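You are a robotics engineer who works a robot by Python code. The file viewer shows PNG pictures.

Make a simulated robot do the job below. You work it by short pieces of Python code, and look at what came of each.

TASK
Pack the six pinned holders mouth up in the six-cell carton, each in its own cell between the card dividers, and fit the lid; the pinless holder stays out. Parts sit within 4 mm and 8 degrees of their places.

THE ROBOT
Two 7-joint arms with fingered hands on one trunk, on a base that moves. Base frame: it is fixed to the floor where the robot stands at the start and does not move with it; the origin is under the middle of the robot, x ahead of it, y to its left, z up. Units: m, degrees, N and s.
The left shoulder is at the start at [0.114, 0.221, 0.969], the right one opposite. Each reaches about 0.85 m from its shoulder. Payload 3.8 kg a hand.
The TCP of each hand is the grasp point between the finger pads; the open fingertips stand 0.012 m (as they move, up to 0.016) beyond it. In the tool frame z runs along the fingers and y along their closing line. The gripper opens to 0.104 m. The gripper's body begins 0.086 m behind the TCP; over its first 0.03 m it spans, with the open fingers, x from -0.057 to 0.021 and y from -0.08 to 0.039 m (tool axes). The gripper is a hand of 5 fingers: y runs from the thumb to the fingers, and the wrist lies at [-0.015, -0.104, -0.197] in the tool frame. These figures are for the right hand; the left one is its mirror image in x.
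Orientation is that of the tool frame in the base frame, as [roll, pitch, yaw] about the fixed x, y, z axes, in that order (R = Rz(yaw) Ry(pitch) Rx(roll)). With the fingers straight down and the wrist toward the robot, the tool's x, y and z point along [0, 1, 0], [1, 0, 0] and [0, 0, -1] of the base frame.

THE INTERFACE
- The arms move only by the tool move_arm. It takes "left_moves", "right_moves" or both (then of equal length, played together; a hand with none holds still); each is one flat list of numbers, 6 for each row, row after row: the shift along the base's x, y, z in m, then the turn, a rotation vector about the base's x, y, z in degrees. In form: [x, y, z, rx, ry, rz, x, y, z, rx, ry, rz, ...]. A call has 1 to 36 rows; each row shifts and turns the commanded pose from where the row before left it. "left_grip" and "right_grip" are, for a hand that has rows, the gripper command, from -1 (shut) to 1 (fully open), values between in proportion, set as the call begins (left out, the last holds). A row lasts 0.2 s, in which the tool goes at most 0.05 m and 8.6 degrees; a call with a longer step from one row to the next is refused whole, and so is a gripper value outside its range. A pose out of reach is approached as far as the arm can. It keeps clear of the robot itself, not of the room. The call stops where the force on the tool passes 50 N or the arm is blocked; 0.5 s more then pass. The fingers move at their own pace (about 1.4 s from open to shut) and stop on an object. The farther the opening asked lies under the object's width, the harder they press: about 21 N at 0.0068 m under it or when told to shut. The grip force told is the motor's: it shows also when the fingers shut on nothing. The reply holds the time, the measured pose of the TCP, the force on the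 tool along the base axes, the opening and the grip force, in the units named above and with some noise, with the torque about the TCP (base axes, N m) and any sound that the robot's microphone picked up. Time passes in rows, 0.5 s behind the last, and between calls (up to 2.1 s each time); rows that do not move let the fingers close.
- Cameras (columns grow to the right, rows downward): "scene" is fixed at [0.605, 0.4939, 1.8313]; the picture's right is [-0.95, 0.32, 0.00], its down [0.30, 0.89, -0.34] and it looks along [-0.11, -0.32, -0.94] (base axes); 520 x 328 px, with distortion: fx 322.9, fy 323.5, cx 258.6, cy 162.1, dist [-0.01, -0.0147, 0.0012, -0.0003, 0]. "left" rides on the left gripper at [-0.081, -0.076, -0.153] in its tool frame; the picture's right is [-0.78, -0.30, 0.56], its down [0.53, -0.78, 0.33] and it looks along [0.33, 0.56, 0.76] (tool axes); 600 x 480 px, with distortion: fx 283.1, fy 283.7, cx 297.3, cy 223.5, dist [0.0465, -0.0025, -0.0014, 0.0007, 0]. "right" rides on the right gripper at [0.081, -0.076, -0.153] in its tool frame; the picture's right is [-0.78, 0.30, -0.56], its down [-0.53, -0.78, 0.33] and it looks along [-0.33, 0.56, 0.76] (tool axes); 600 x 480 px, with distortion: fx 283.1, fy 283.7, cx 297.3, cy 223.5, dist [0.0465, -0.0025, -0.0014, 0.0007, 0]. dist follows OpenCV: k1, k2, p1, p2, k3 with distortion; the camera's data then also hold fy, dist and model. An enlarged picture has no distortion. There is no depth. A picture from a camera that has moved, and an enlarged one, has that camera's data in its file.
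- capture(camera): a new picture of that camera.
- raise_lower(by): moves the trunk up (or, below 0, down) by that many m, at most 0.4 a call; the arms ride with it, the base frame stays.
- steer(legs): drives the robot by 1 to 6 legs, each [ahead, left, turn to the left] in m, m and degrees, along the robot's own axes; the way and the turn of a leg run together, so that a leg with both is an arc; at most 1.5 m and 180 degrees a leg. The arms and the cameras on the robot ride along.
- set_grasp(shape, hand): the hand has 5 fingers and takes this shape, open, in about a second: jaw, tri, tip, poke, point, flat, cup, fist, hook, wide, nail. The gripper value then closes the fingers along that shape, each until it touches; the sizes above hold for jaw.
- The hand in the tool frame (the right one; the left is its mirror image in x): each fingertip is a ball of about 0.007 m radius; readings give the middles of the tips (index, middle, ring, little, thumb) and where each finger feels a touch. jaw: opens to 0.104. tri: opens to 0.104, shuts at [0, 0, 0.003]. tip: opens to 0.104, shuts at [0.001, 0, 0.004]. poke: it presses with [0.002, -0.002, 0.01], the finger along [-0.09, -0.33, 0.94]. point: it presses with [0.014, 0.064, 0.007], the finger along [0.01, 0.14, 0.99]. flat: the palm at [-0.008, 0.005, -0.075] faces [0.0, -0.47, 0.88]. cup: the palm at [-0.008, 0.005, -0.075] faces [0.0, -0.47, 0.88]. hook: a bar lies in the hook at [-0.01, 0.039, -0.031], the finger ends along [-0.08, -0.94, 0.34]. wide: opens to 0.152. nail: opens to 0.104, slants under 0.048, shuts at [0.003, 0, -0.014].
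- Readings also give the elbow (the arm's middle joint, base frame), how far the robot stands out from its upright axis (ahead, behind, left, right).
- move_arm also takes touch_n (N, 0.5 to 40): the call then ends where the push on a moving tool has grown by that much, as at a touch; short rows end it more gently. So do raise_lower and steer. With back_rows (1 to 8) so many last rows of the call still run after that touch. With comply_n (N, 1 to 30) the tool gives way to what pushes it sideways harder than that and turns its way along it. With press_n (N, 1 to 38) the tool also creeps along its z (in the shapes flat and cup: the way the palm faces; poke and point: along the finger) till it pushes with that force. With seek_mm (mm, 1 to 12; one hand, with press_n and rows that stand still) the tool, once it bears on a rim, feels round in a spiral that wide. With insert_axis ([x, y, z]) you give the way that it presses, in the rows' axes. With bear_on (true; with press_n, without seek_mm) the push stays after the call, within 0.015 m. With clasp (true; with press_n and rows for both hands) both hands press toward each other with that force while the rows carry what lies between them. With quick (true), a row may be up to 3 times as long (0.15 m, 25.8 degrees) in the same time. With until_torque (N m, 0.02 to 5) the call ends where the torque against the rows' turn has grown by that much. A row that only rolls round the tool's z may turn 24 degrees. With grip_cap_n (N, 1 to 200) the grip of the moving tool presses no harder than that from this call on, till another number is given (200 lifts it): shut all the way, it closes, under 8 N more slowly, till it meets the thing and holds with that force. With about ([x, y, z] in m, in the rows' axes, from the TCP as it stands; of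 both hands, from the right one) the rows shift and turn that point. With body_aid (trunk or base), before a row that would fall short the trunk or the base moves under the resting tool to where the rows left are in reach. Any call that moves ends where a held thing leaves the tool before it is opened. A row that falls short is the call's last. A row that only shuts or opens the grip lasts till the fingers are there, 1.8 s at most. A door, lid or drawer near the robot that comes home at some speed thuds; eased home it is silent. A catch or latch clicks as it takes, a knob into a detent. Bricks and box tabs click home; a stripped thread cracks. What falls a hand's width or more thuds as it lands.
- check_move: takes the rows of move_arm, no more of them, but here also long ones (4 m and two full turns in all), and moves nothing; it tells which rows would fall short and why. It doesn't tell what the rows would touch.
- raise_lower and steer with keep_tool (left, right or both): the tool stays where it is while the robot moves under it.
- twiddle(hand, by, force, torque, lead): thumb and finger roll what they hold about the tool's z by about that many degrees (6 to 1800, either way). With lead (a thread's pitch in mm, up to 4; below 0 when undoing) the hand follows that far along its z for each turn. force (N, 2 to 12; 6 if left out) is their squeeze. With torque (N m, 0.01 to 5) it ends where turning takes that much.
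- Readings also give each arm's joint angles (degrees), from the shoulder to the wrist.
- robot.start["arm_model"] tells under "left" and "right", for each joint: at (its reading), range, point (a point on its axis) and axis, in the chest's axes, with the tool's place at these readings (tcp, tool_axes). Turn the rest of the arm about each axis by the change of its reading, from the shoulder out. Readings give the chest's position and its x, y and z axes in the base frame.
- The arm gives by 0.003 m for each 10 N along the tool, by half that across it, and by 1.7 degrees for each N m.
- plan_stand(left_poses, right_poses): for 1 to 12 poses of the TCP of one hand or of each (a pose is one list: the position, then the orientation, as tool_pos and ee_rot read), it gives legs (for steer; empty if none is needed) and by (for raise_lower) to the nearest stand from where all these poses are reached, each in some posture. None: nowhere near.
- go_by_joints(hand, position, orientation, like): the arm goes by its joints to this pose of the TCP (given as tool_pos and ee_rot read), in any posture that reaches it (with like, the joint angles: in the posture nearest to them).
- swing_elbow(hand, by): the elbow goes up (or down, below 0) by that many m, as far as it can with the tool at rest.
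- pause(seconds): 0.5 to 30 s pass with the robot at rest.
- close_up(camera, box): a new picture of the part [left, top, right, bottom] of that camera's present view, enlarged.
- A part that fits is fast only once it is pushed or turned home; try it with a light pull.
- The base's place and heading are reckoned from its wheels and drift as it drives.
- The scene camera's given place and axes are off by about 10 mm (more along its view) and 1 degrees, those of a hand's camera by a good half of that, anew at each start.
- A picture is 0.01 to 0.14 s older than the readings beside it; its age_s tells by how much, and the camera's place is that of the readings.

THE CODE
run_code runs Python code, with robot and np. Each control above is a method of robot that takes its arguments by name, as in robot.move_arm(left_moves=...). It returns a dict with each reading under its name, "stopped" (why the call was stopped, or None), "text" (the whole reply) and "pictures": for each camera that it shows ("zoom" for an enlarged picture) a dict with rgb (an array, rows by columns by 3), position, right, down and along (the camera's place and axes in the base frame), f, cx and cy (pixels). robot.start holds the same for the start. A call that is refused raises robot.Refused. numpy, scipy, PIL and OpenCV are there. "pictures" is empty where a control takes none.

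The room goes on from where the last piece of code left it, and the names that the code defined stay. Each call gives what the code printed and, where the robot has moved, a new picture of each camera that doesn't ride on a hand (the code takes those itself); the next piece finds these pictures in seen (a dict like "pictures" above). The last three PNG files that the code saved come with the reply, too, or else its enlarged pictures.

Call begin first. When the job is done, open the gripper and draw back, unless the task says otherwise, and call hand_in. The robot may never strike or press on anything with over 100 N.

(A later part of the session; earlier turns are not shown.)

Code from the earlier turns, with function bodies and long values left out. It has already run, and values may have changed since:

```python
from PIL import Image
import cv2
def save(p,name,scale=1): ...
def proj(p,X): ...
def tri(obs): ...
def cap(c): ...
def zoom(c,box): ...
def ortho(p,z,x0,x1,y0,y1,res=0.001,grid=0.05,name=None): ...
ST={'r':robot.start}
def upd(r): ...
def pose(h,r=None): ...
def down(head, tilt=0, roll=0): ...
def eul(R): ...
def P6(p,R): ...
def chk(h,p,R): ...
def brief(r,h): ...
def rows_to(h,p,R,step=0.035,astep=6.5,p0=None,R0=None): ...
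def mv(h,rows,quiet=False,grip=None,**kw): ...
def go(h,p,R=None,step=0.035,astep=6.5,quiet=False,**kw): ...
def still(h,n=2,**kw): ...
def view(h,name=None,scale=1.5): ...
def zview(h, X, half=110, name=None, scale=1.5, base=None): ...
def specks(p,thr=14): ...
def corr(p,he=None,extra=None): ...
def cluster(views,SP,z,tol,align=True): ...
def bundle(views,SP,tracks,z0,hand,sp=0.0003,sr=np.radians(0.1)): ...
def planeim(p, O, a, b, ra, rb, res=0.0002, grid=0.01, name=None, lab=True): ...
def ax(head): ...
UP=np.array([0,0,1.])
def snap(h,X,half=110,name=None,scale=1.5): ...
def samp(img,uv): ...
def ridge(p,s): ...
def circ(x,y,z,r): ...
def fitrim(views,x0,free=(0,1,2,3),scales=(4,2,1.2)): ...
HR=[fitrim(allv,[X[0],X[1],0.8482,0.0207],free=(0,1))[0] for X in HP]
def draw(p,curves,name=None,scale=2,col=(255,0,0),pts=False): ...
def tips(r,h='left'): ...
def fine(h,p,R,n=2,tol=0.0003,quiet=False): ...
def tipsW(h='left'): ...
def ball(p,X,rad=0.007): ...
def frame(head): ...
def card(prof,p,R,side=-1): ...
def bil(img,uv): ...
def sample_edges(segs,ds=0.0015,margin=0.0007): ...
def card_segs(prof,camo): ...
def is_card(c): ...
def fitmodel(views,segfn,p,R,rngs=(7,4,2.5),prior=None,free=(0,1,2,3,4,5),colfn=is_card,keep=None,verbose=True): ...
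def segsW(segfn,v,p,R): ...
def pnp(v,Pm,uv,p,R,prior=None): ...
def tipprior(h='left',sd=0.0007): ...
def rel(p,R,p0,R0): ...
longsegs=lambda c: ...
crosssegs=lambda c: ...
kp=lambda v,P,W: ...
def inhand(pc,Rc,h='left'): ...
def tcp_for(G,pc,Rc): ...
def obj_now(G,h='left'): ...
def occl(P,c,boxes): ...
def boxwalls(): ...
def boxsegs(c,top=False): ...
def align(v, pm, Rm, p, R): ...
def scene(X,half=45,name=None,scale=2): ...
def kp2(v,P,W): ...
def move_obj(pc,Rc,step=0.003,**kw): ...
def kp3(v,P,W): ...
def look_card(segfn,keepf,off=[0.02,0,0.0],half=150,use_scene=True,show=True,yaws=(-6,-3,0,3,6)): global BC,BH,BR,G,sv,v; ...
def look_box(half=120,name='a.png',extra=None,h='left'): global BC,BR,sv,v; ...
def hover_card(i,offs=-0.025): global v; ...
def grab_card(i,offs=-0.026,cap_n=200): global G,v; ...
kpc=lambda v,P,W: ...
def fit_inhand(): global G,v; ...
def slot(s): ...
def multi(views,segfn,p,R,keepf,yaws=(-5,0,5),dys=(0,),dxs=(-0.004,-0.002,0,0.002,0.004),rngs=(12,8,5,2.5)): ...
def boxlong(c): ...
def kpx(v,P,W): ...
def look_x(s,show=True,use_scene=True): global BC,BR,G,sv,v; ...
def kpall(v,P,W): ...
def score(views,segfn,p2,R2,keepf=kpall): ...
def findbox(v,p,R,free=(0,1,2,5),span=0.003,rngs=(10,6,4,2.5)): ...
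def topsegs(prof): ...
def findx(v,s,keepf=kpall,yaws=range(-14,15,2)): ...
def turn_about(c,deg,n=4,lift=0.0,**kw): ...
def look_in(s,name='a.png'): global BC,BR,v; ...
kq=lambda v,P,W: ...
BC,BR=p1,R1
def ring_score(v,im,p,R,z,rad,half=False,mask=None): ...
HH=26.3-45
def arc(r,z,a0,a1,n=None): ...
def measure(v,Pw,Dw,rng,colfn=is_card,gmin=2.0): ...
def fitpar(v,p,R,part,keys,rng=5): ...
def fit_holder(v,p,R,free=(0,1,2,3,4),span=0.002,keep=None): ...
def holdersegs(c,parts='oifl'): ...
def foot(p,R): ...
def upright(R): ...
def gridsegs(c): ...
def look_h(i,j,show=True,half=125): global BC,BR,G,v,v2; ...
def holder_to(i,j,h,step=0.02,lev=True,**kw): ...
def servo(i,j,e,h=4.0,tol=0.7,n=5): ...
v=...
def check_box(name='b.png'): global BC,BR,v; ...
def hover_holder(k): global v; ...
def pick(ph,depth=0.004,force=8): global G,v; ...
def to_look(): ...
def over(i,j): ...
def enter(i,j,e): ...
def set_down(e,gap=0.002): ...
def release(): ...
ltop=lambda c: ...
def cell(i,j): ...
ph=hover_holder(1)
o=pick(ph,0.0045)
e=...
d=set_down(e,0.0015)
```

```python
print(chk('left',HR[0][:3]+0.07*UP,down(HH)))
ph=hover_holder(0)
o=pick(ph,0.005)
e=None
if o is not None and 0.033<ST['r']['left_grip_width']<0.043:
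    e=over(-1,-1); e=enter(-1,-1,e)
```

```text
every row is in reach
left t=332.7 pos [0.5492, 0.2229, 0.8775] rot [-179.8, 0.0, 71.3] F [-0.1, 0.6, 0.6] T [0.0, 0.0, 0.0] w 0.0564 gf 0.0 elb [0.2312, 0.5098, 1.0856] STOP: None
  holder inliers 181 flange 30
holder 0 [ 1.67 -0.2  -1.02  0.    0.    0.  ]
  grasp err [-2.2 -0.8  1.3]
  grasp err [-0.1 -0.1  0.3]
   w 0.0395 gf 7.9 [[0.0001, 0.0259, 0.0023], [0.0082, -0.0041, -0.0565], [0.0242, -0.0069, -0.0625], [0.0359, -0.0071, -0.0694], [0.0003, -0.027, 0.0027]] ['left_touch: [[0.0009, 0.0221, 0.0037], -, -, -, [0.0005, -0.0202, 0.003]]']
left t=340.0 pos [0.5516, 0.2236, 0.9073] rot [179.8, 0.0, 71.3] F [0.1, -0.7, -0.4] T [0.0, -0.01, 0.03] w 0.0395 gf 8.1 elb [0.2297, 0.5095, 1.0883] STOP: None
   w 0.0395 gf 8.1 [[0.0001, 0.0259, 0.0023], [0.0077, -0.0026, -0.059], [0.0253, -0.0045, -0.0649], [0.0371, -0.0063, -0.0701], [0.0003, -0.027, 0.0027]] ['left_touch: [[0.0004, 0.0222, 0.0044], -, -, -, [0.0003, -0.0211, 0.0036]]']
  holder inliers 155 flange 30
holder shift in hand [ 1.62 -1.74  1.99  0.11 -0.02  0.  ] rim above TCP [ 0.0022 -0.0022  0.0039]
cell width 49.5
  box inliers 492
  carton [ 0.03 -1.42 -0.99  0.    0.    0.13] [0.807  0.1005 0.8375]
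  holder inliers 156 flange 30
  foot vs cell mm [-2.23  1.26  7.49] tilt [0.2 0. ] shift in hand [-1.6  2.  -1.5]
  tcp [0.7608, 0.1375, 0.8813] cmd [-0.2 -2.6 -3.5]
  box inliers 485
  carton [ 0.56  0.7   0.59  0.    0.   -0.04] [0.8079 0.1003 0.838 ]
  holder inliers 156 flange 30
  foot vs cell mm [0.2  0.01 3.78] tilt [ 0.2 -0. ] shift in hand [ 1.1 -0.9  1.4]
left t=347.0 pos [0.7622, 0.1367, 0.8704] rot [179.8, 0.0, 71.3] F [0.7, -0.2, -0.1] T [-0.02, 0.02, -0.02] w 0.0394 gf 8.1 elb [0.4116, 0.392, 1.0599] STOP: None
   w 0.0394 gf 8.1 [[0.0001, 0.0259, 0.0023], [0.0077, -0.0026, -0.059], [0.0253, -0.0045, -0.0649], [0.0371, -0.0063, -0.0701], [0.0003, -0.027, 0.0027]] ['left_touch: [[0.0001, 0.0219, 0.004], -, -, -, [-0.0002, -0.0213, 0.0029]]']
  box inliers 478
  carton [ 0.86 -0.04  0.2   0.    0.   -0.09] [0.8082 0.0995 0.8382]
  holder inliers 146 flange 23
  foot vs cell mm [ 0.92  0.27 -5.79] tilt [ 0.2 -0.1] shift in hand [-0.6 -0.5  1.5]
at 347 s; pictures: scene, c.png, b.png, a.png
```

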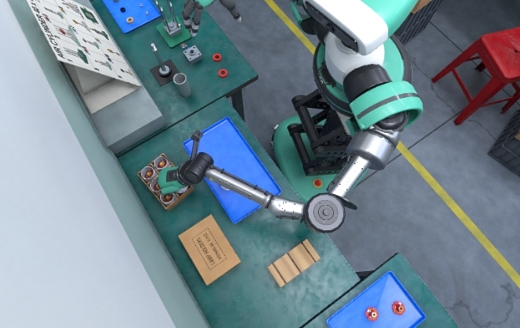

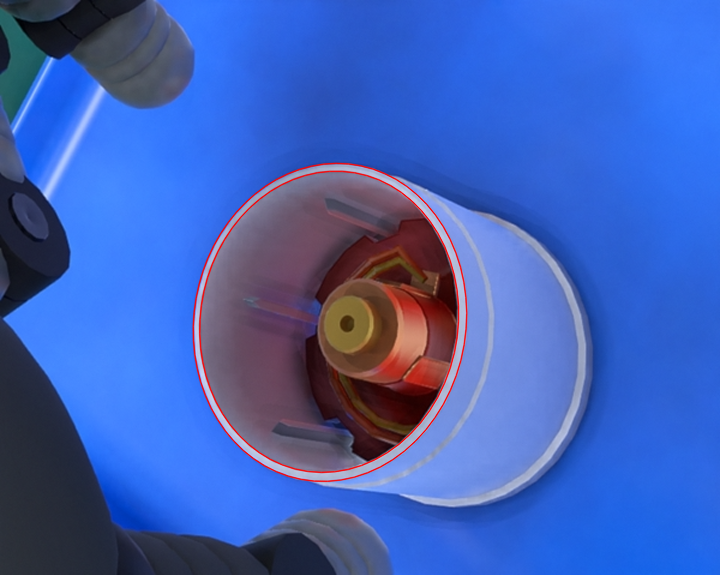

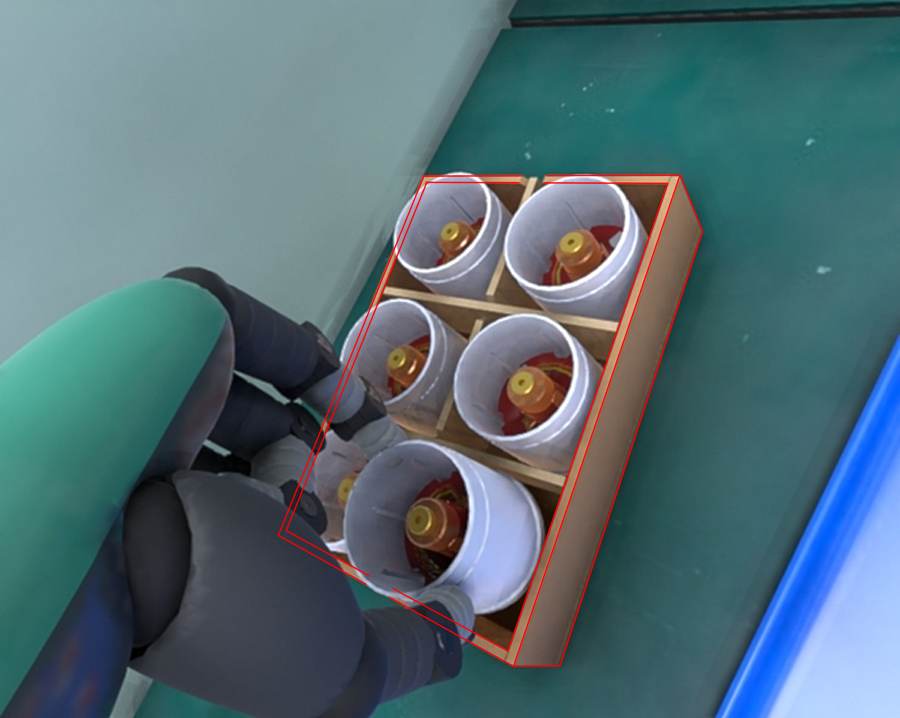

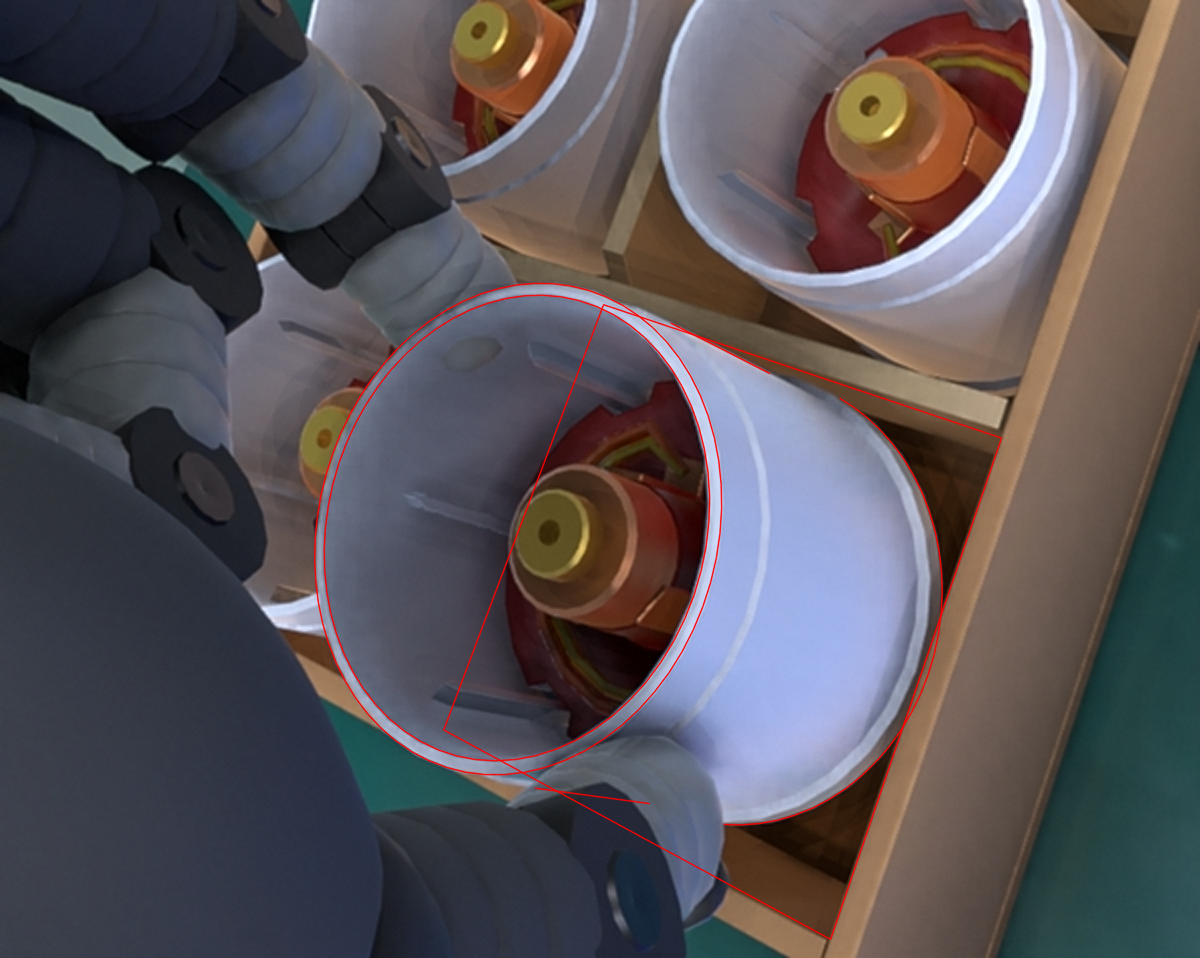

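```python
d=set_down(e,0.004)
if d>-0.004:
    release(); to_look(); check_box()
    pl,Rl=fitmodel([v],ltop,BC,BR,rngs=(5,3,2),free=(1,5)); print(rel(pl,Rl,BC,BR))
    save(v,'a.png',2)
    v['_g']=cv2.GaussianBlur(v['rgb'][...,2].astype('f4'),(0,0),0.8)
    for j in (1,-1):
        for i in (-1,0,1):
            c=BC+BR.apply([i*0.0522,j*0.026,0.0107])
            p1,R1=fitmodel([v],lambda c:holdersegs(c,'oi'),c,BR,rngs=(8,4,2.5),free=(0,1),colfn='pol',verbose=False)
            p1,R1=fitmodel([v],lambda c:holdersegs(c,'oi'),p1,R1,rngs=(3,2),free=(0,1,2,3,4),colfn='pol',verbose=False); print(i,j,rel(p1,R1,c,BR))
```

```text
left t=349.2 pos [0.7607, 0.1389, 0.8472] rot [179.8, 0.0, 71.3] F [0.4, 0.2, 0.6] T [-0.02, 0.01, -0.03] w 0.0394 gf 7.9 elb [0.4111, 0.3916, 1.0493] STOP: None
  went down 23.2 of 22.7
   w 0.0394 gf 7.9 [[0.0001, 0.0259, 0.0023], [0.0077, -0.0026, -0.059], [0.0252, -0.0036, -0.0655], [0.0371, -0.0063, -0.0701], [0.0012, -0.0267, 0.0035]] ['left_touch: [[0.0, 0.022, 0.0039], -, -, -, [0.0004, -0.0212, 0.0037]]']
   w 0.0489 gf 0.0 [[0.0, 0.0313, 0.004], [0.0082, -0.0025, -0.0497], [0.0245, -0.0064, -0.0605], [0.0358, -0.0075, -0.0648], [-0.0001, -0.0325, 0.0031]] []
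  box inliers 581
carton [-0.23 -0.03  0.63  0.    0.    0.21] [0.8081 0.0997 0.8389]
  cross 1 inliers 124 [-0.   -0.06  0.    0.    0.   -0.44]
  cross -1 inliers 130 [-0.   -0.15  0.    0.    0.    1.03]
  fit n [152] med px 0.12 sd [0.02 0.02]
[ 0.   -0.18  0.    0.    0.   -0.13]
-1 1 [-0.84  0.76 -1.34 -0.38  0.02  0.  ]
0 1 [-0.88  1.77 -1.37 -0.36  0.04 -0.  ]
1 1 [ 1.19  0.28 -1.43 -0.26  0.09 -0.  ]
-1 -1 [-0.42  1.81 -1.3  -0.51  0.1  -0.  ]
0 -1 [ 0.9  -0.49 -1.38 -0.43  0.02  0.  ]
1 -1 [ 0.1  -0.   -1.44 -0.27  0.13  0.  ]
at 354 s; pictures: scene, b.png, a.png
```

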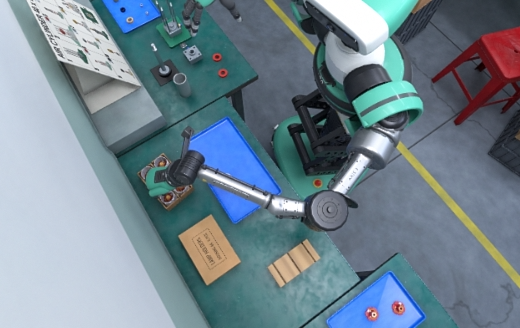

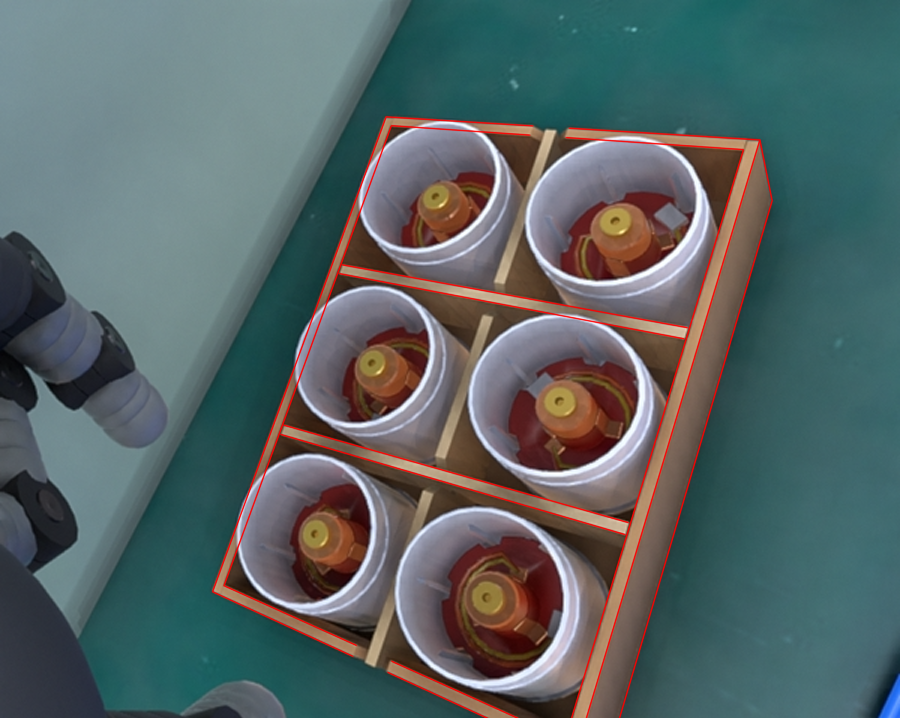

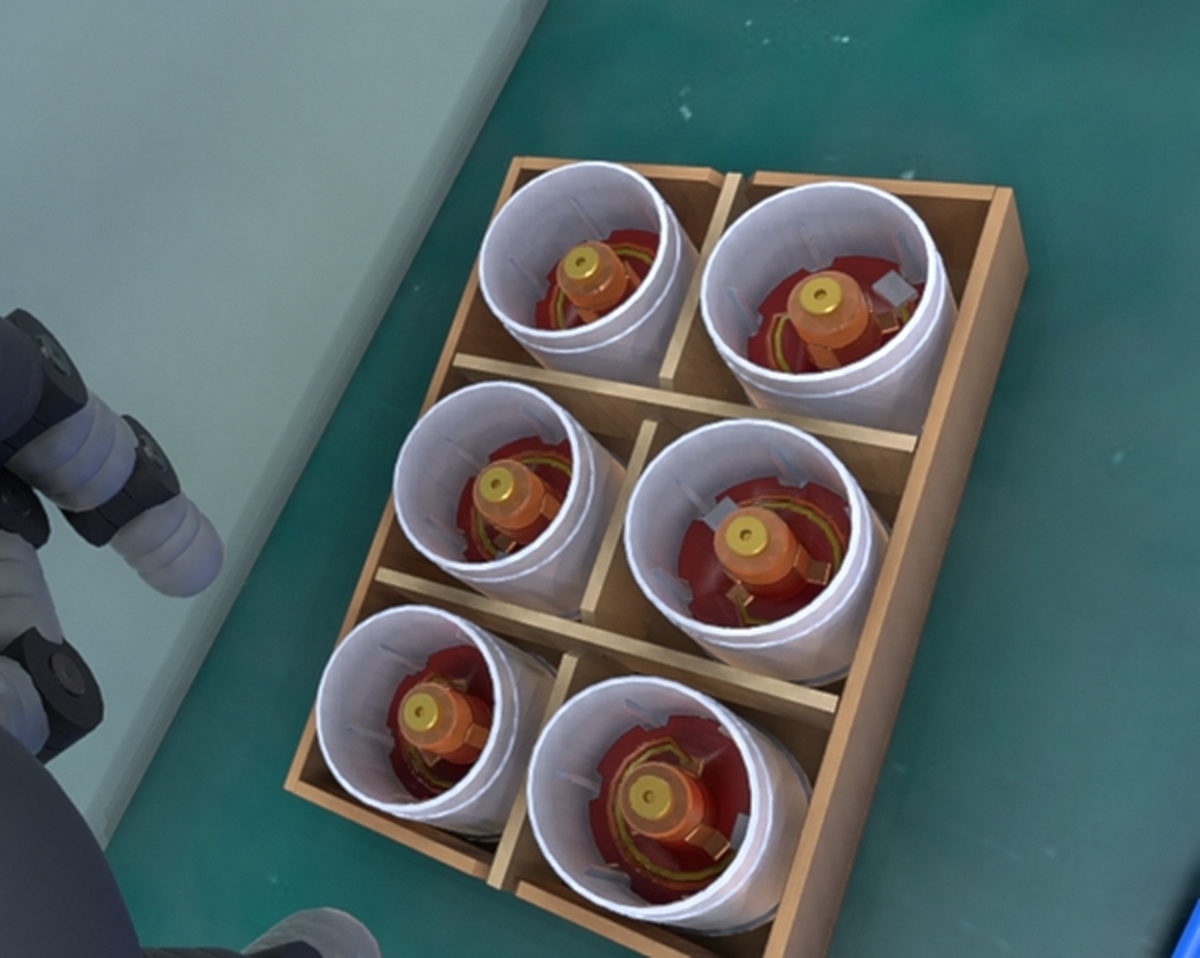

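```python
LC=np.array([0.725,0.355,0.83]); VL=[]
for p,R in [([0.69,0.43,0.95],down(-20)),([0.64,0.43,0.93],down(16)),([0.68,0.47,0.93],down(-55))]:
    print(chk('left',p,R))
    r=go('left',p,R); still('left',3,quiet=True)
    VL.append(snap('left',LC,150))
Image.fromarray(np.hstack([c['rgb'][:470,:600] for c in VL])).save('a.png')
```

```text
every row is in reach
left t=356.4 pos [0.6895, 0.4309, 0.9526] rot [-179.8, -0.1, 70.3] F [-0.3, 0.2, 0.0] T [0.01, -0.02, 0.01] w 0.0495 gf 0.0 elb [0.2736, 0.4974, 1.0832] STOP: None
every row is in reach
left t=358.8 pos [0.6435, 0.4298, 0.9291] rot [179.7, 0.0, 106.1] F [-0.8, -0.1, 0.2] T [-0.01, -0.01, -0.03] w 0.0495 gf 0.1 elb [0.2258, 0.5079, 1.0919] STOP: None
every row is in reach
left t=362.4 pos [0.6772, 0.4695, 0.9295] rot [-179.9, 0.2, 34.8] F [0.7, 0.2, -0.1] T [-0.01, -0.01, 0.0] w 0.0495 gf 0.2 elb [0.3176, 0.4761, 1.0791] STOP: None
at 363 s; pictures: scene, a.png
```

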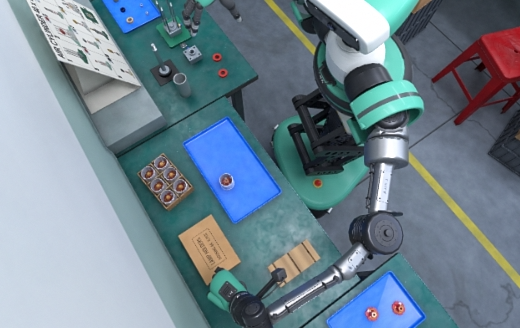

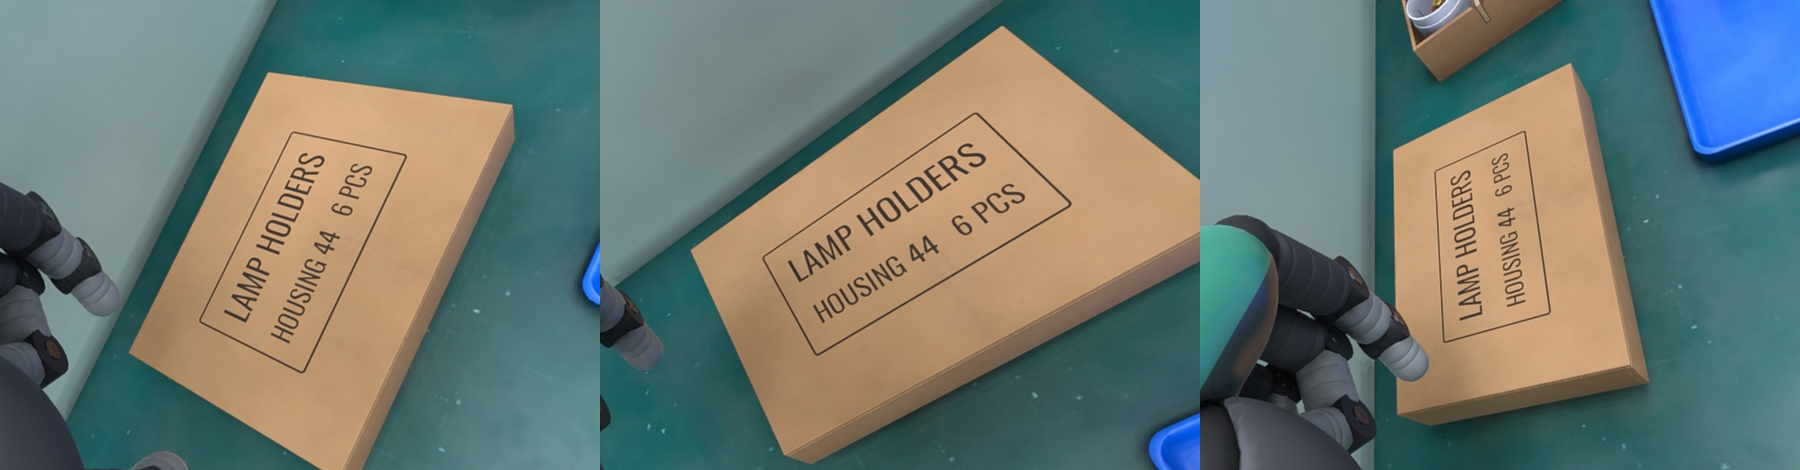

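```python
A=tri([(VL[0],129,352),(VL[1],91,250)]); B=tri([(VL[0],268,72),(VL[1],402,26),(VL[2],194,150)]); C=tri([(VL[0],513,104),(VL[2],371,63)]); D=tri([(VL[1],184,456),(VL[2],433,365)])
print(A,B,C,D, tri([(VL[1],211,463),(VL[2],448,382)]),sep='\n')
LC=(A[0]+B[0]+C[0]+D[0])/4; e_=(B[0]-A[0]+C[0]-D[0])/2; LH=np.degrees(np.arctan2(e_[1],e_[0]))+90; print(LC,LH,np.linalg.norm(e_),np.linalg.norm(A[0]-D[0]))
f_,r_=ax(LH)
ims=[planeim(c,LC,r_,f_,(-0.1,0.1),(-0.09,0.09),0.00033) for c in VL]
Image.fromarray(np.hstack(ims)).save('a.png')
```

```text
(array([0.7546, 0.4546, 0.8539]), array([0.0004, 0.0004]))
(array([0.8011, 0.2937, 0.854 ]), array([0.0006, 0.0003, 0.0004]))
(array([0.6897, 0.2617, 0.8544]), array([0.0006, 0.0006]))
(array([0.6432, 0.4231, 0.8534]), array([0.0005, 0.0005]))
(array([0.6444, 0.4228, 0.8233]), array([0., 0.]))
[0.7221 0.3583 0.8539] 16.079674806348777 0.1676635188745093 0.11575894089894154
at 363 s; pictures: a.png
```

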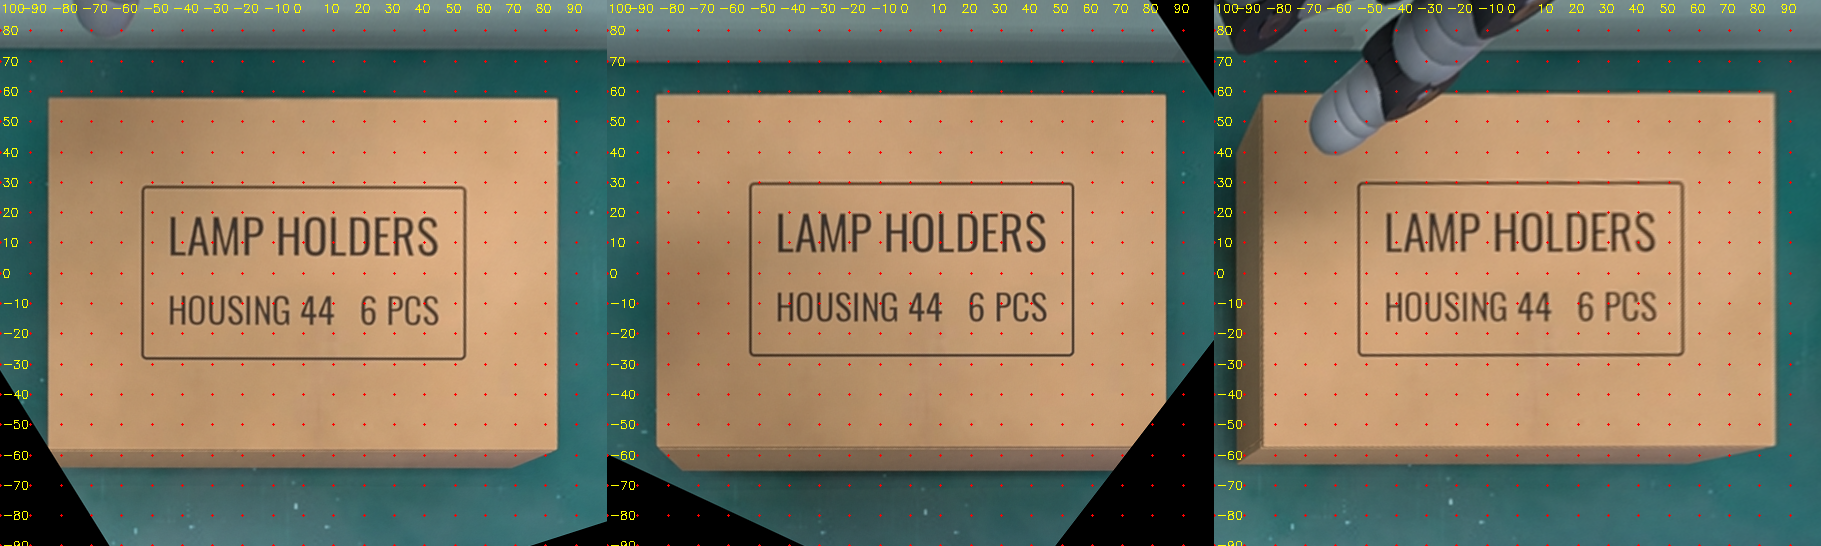

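```python
LD=dict(a=0.084,b=0.058,h=0.0305)
def lidsegs(c):
    a,b,h=LD['a'],LD['b'],LD['h']; S=[]
    for s in (-1,1):
        S+=[([-a,s*b,0],[a,s*b,0]),([s*a,-b,0],[s*a,b,0])]
        if s*c[1]>b+0.012: S.append(([-a,s*b,-h],[a,s*b,-h]))
        if s*c[0]>a+0.012: S.append(([s*a,-b,-h],[s*a,b,-h]))
        for u in (-1,1):
            if s*c[0]>a+0.01 or u*c[1]>b+0.01: S.append(([s*a,u*b,-h],[s*a,u*b,0]))
    return S
LR=frame(LH)
for c in VL:
    p1,R1=fitmodel([c],lidsegs,LC,LR,rngs=(6,4,2.5)); print(rel(p1,R1,LC,LR))
go('left',[0.66,0.36,0.96],down(LH),quiet=True)
r=upd(robot.set_grasp(shape='wide',hand='left')); tips(r)
ims=[]
for g in (0.8,0.65,0.5):
    r=still('left',1,grip=g,quiet=True); tips(r); ims.append(cap('left')['rgb'])
Image.fromarray(np.hstack(ims)).save('a.png')
sv=scene(pose('left')[0]+0.05*UP,45,'b.png')
```

```text
fit n [499] med px 0.03 sd [0.03 0.02 0.06 0.03 0.06 0.02]
[-0.22 -0.14  0.07 -0.17  0.   -0.09]
  fit n [481] med px 0.04 sd [0.03 0.02 0.04 0.03 0.06 0.02]
[ 0.24  0.82  0.25 -0.08  0.04  0.02]
  fit n [593] med px 0.07 sd [0.03 0.02 0.07 0.04 0.03 0.01]
[-0.2   0.69  1.01 -0.19 -0.07  0.03]
   w 0.1486 gf 0.1 [[-0.0061, 0.0808, -0.014], [0.0104, 0.0813, -0.0122], [0.0287, 0.0801, -0.0141], [0.0476, 0.0699, -0.0294], [0.0009, -0.0821, -0.0143]] []
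   w 0.1362 gf 0.1 [[-0.0068, 0.0739, -0.0067], [0.0107, 0.0757, -0.0071], [0.027, 0.0764, -0.0107], [0.0439, 0.0719, -0.0312], [0.0003, -0.0759, -0.0089]] []
   w 0.1268 gf 0.0 [[-0.0058, 0.0688, -0.0026], [0.0109, 0.0701, -0.0028], [0.0265, 0.0701, -0.0061], [0.0429, 0.0674, -0.0259], [0.0002, -0.0701, -0.0052]] []
   w 0.1158 gf 0.0 [[-0.0059, 0.0639, 0.0007], [0.0118, 0.0641, 0.001], [0.0276, 0.0636, -0.0028], [0.0433, 0.0621, -0.023], [0.0, -0.0644, -0.001]] []
at 371 s; pictures: scene, a.png, b.png
```

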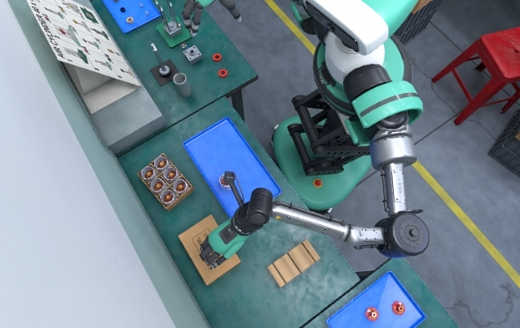

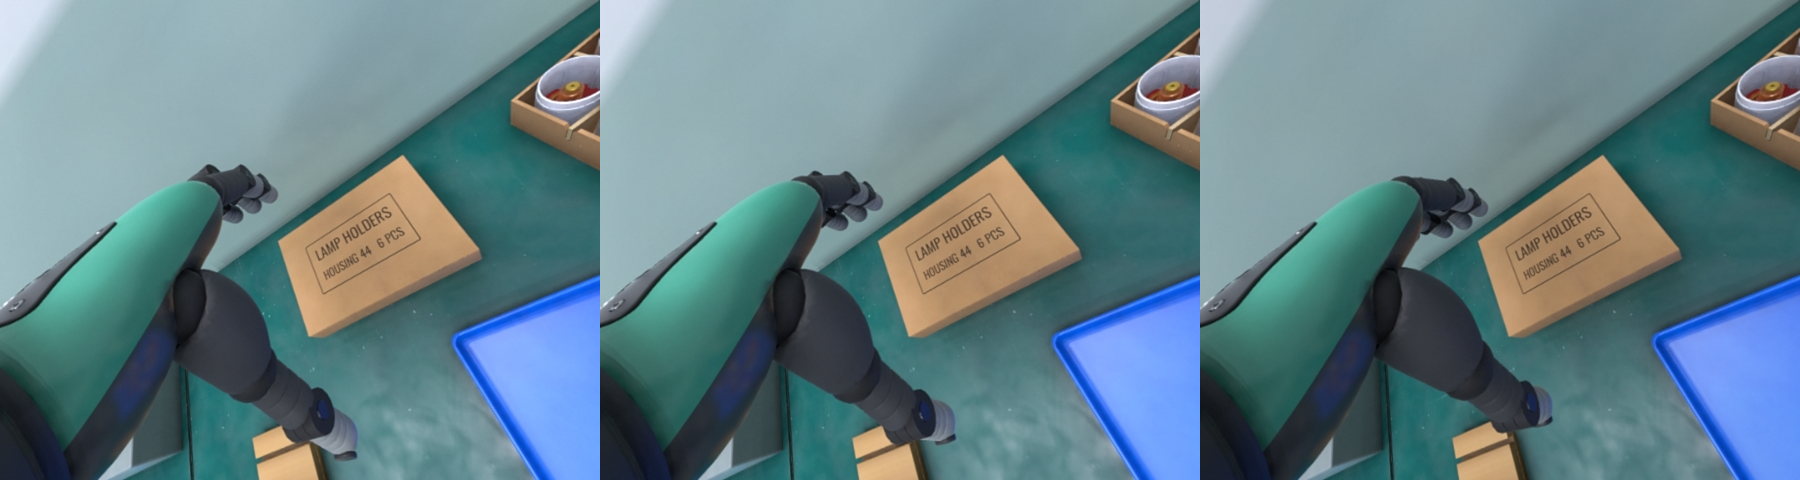

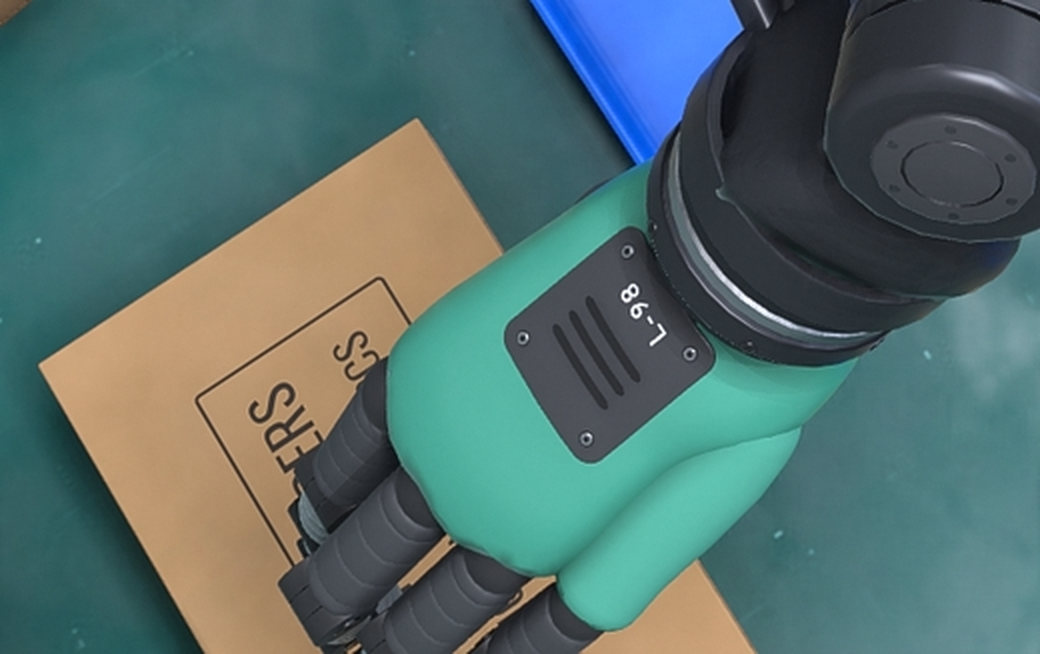

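```python
r=still('left',1,grip=0.74,quiet=True); tips(r)
tg=LC+LR.apply([0.003,0,0.025])
go('left',tg+0.03*UP,down(LH),quiet=True); go('left',tg,down(LH),step=0.01,touch_n=3,quiet=True); still('left',2)
v=corr(zview('left',LC+LR.apply([0.02,0,0]),220))
p1,R1=fitmodel([v],lidsegs,LC,LR,rngs=(8,5,2.5),free=(0,1,2,5)); print(rel(p1,R1,LC,LR)); LC,LR=p1,R1
T=tipsW(); print(LR.inv().apply(T-LC)*1e3)
draw(v,segsW(lidsegs,v,LC,LR)+[ball(v,T[i]) for i in range(5)],'a.png');
```

```text
w 0.1309 gf 0.0 [[-0.0063, 0.0729, -0.0062], [0.0114, 0.0735, -0.0049], [0.0272, 0.0746, -0.0084], [0.0433, 0.0694, -0.0289], [0.0001, -0.0725, -0.0063]] []
left t=375.0 pos [0.725, 0.3553, 0.8777] rot [179.8, 0.1, 106.2] F [0.6, -0.1, 0.5] T [0.01, 0.03, -0.05] w 0.1308 gf 0.0 elb [0.3186, 0.4759, 1.0677] STOP: None
  fit n [278] med px 0.07 sd [0.02 0.02 0.05 0.02]
[2.53 0.25 0.21 0.   0.   0.04]
[[  7.3214  74.5492  30.0423]
 [-10.3772  75.1294  28.7135]
 [-26.1847  76.1954  32.1897]
 [-42.3132  70.9016  52.6433]
 [  1.1225 -70.8589  29.6236]]
at 375 s; pictures: scene, a.png
```

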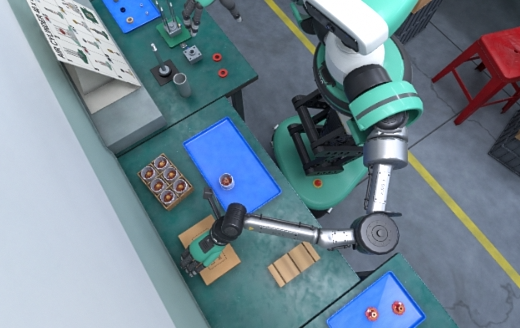

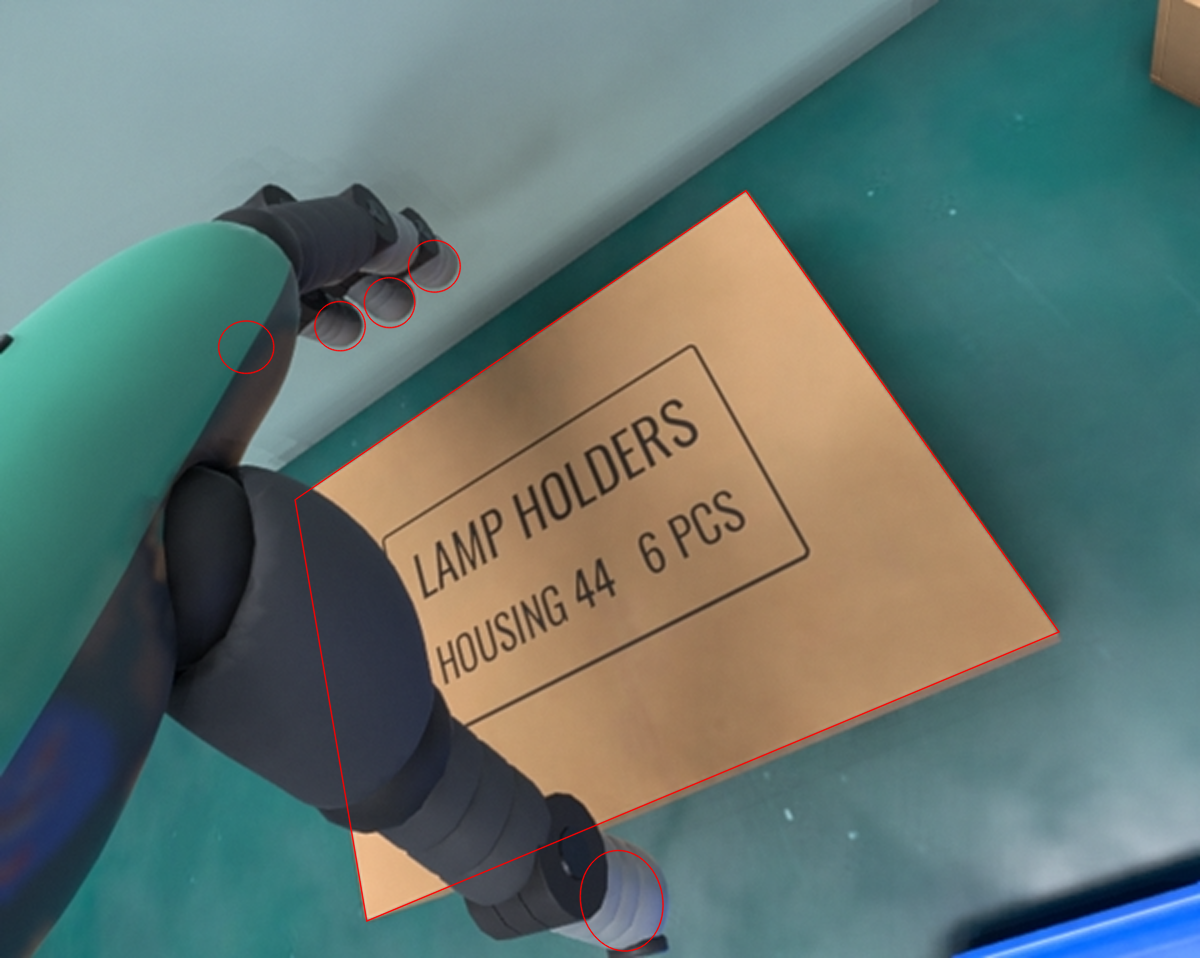

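```python
p0,R0=pose('left'); tg=LC+LR.apply([0.003,-0.0003,-0.011]); d=tg-p0
r=mv('left',[[d[0],d[1],-0.005,0,0,0]]+[[0,0,(d[2]+0.005)/6,0,0,0]]*6+[[0]*6],touch_n=3); tips(r)
if not r['stopped']:
    r=still('left',1,grip=0.58,grip_cap_n=10); tips(r)
    r=still('left',4,grip=0.38,grip_cap_n=10); tips(r)
v=corr(zview('left',LC+LR.apply([0.02,0,0]),240))
p1,R1=fitmodel([v],lidsegs,LC,LR,rngs=(8,5,2.5)); print(rel(p1,R1,LC,LR)); G=inhand(p1,R1)
T=tipsW(); print(LR.inv().apply(T-LC)*1e3)
draw(v,segsW(lidsegs,v,p1,R1),'a.png');
```

```text
left t=376.9 pos [0.724, 0.3541, 0.8431] rot [179.8, 0.1, 106.1] F [0.5, 0.0, 0.0] T [-0.01, -0.02, 0.01] w 0.1308 gf 0.1 elb [0.3169, 0.4762, 1.0594] STOP: None
   w 0.1308 gf 0.1 [[-0.0063, 0.0729, -0.0062], [0.0114, 0.0735, -0.0049], [0.0272, 0.0746, -0.0084], [0.0433, 0.0694, -0.0289], [0.0001, -0.0725, -0.0063]] []
left t=378.2 pos [0.7239, 0.3542, 0.8434] rot [179.8, 0.1, 106.2] F [0.0, -0.3, 0.6] T [0.0, -0.01, 0.01] w 0.1185 gf 0.0 elb [0.3169, 0.4762, 1.0594] STOP: None
   w 0.1185 gf 0.0 [[-0.0066, 0.0672, -0.0016], [0.0106, 0.0674, 0.0005], [0.0276, 0.0686, -0.0053], [0.0426, 0.064, -0.0246], [-0.0006, -0.0691, -0.0031]] []
left t=379.5 pos [0.7233, 0.3548, 0.8447] rot [179.9, 0.1, 106.2] F [-0.2, -0.4, 1.6] T [-0.02, 0.04, 0.0] w 0.1138 gf 9.7 elb [0.3169, 0.4762, 1.0594] STOP: None
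   w 0.1138 gf 9.7 [[-0.005, 0.0648, -0.0007], [0.0111, 0.0636, 0.0005], [0.0282, 0.065, -0.0021], [0.0431, 0.0578, -0.0192], [-0.0015, -0.0647, 0.0003]] ['left_touch: [[-0.0076, 0.0588, -0.0076], [0.0116, 0.0603, 0.0007], [0.0276, 0.0591, -0.0037], -, [-0.0009, -0.0574, -0.0079]]']
  fit n [268] med px 0.11 sd [0.02 0.02 0.07 0.09 0.07 0.02]
[-1.12 -0.07  1.6   1.17 -0.31  0.64]
[[  6.0507  64.6962  -8.6013]
 [-10.0456  63.4762  -9.8315]
 [-27.152   64.848   -7.2589]
 [-42.0718  57.5976   9.8025]
 [  2.7313 -64.8065  -9.8334]]
at 379 s; pictures: scene, a.png
```

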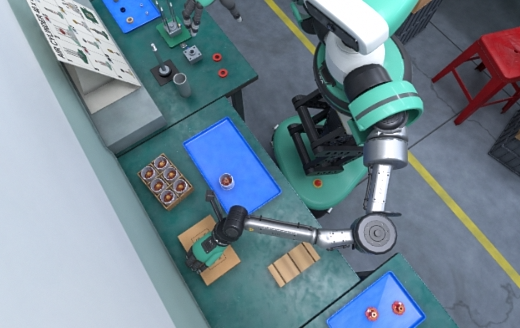

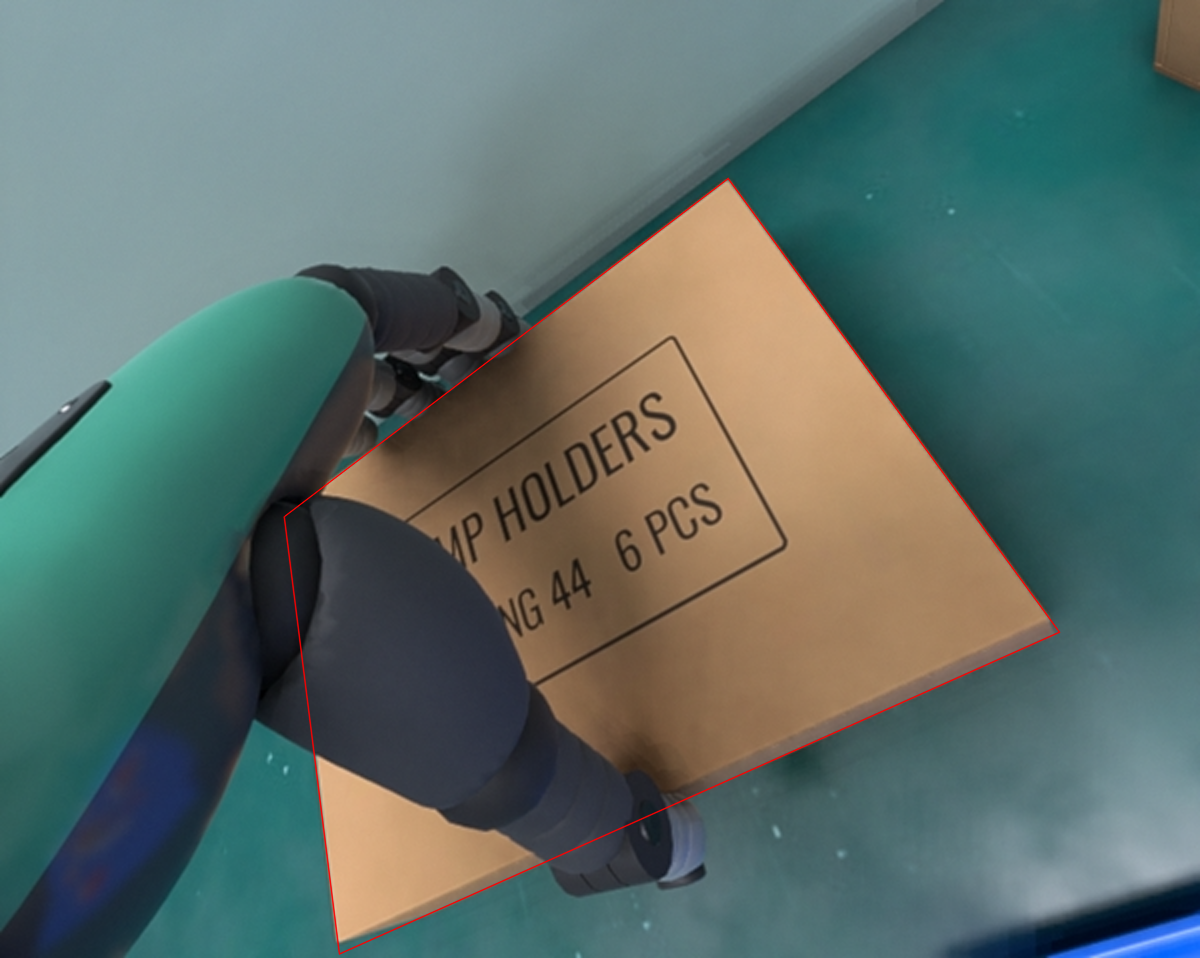

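```python
PR=dict(x=0.0534,y=0.0284,w=0.0005)
def printsegs():
    S=[]
    for s in (-1,1):
        for w in (-PR['w'],PR['w']):
            S+=[([-PR['x']+0.003,s*(PR['y']+w),0],[PR['x']-0.003,s*(PR['y']+w),0]),([s*(PR['x']+w),-PR['y']+0.003,0],[s*(PR['x']+w),PR['y']-0.003,0])]
    return S
p1,R1=fitmodel([VL[0]],lidsegs,np.array([0.7221,0.3583,0.8539]),frame(LH),rngs=(6,4,2.5))
im=planeim(VL[0],p1,R1.apply([1,0,0]),R1.apply([0,1,0]),(-0.06,0.06),(-0.035,0.035),0.0001,0).astype(float)[...,0]
px=im[300:400].mean(0); py=im[:,80:120].mean(1)
def cen(p,a,b): w=np.clip(np.median(p[a:b])-p[a:b]-8,0,None); return (w*np.arange(a,b)).sum()/w.sum()
xl,xr=-60+0.1*cen(px,40,100),-60+0.1*cen(px,1100,1160); yt,yb=35-0.1*cen(py,40,100),35-0.1*cen(py,600,660); print(xl,xr,yt,yb)
PR['x']=(xr-xl)/2e3; PR['y']=(yt-yb)/2e3
_m1=measure
def lidsegs(c):
    a,b,h=LD['a'],LD['b'],LD['h']; S=[]
    for s in (-1,1):
        S+=[([-a,s*b,0],[a,s*b,0]),([s*a,-b,0],[s*a,b,0])]
        if s*c[1]>b+0.004: S.append(([-a,s*b,-h],[a,s*b,-h]))
        if s*c[0]>a+0.004: S.append(([s*a,-b,-h],[s*a,b,-h]))
    return S+printsegs()
r=mv('left',[[0,0,0.002,0,0,0]]*3+[[0]*6]*2); tips(r)
def fit_lid(v,pc,Rc):
    out=[]
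    for d in [(0,0,0),(0,0.0015,0),(0,-0.0015,0),(0.002,0,0),(-0.002,0,0),(0,0,-0.002),(0,0,0.002)]:
        p1,R1=fitmodel([v],lidsegs,pc+Rc.apply(d),Rc,rngs=(7,4,2.5,1.5),verbose=False); out.append((score([v],lidsegs,p1,R1),p1,R1))
    b=max(out,key=lambda a:a[0]); print('  lid inliers',b[0]); return b[1],b[2]
v=corr(zview('left',LC+LR.apply([0.02,0,0.006]),240))
p1,R1=fit_lid(v,LC+0.006*UP,LR); print(rel(p1,R1,LC,LR)); G=inhand(p1,R1)
draw(v,segsW(lidsegs,v,p1,R1),'a.png');
```

```text
fit n [499] med px 0.04 sd [0.03 0.02 0.06 0.03 0.06 0.02]
-52.84089222825202 53.43637416394296 28.50507341772152 -28.104844149802297
left t=380.6 pos [0.7233, 0.3537, 0.8493] rot [179.8, 0.1, 106.2] F [0.1, 0.9, -1.0] T [0.01, -0.03, 0.01] w 0.1132 gf 10.2 elb [0.3205, 0.4736, 1.0639] STOP: None
   w 0.1132 gf 10.2 [[-0.0055, 0.0658, 0.0001], [0.0111, 0.0636, 0.0005], [0.0272, 0.0639, -0.0025], [0.0431, 0.0578, -0.0192], [0.0006, -0.0644, -0.0008]] ['left_touch: [[-0.0068, 0.0587, -0.0065], [0.0116, 0.0585, 0.0004], [0.0264, 0.0589, -0.0046], -, [-0.0003, -0.0576, -0.0072]]']
  lid inliers 598
[-1.57  2.03  4.04 -0.19  2.57  0.36]
at 381 s; pictures: scene, a.png
```

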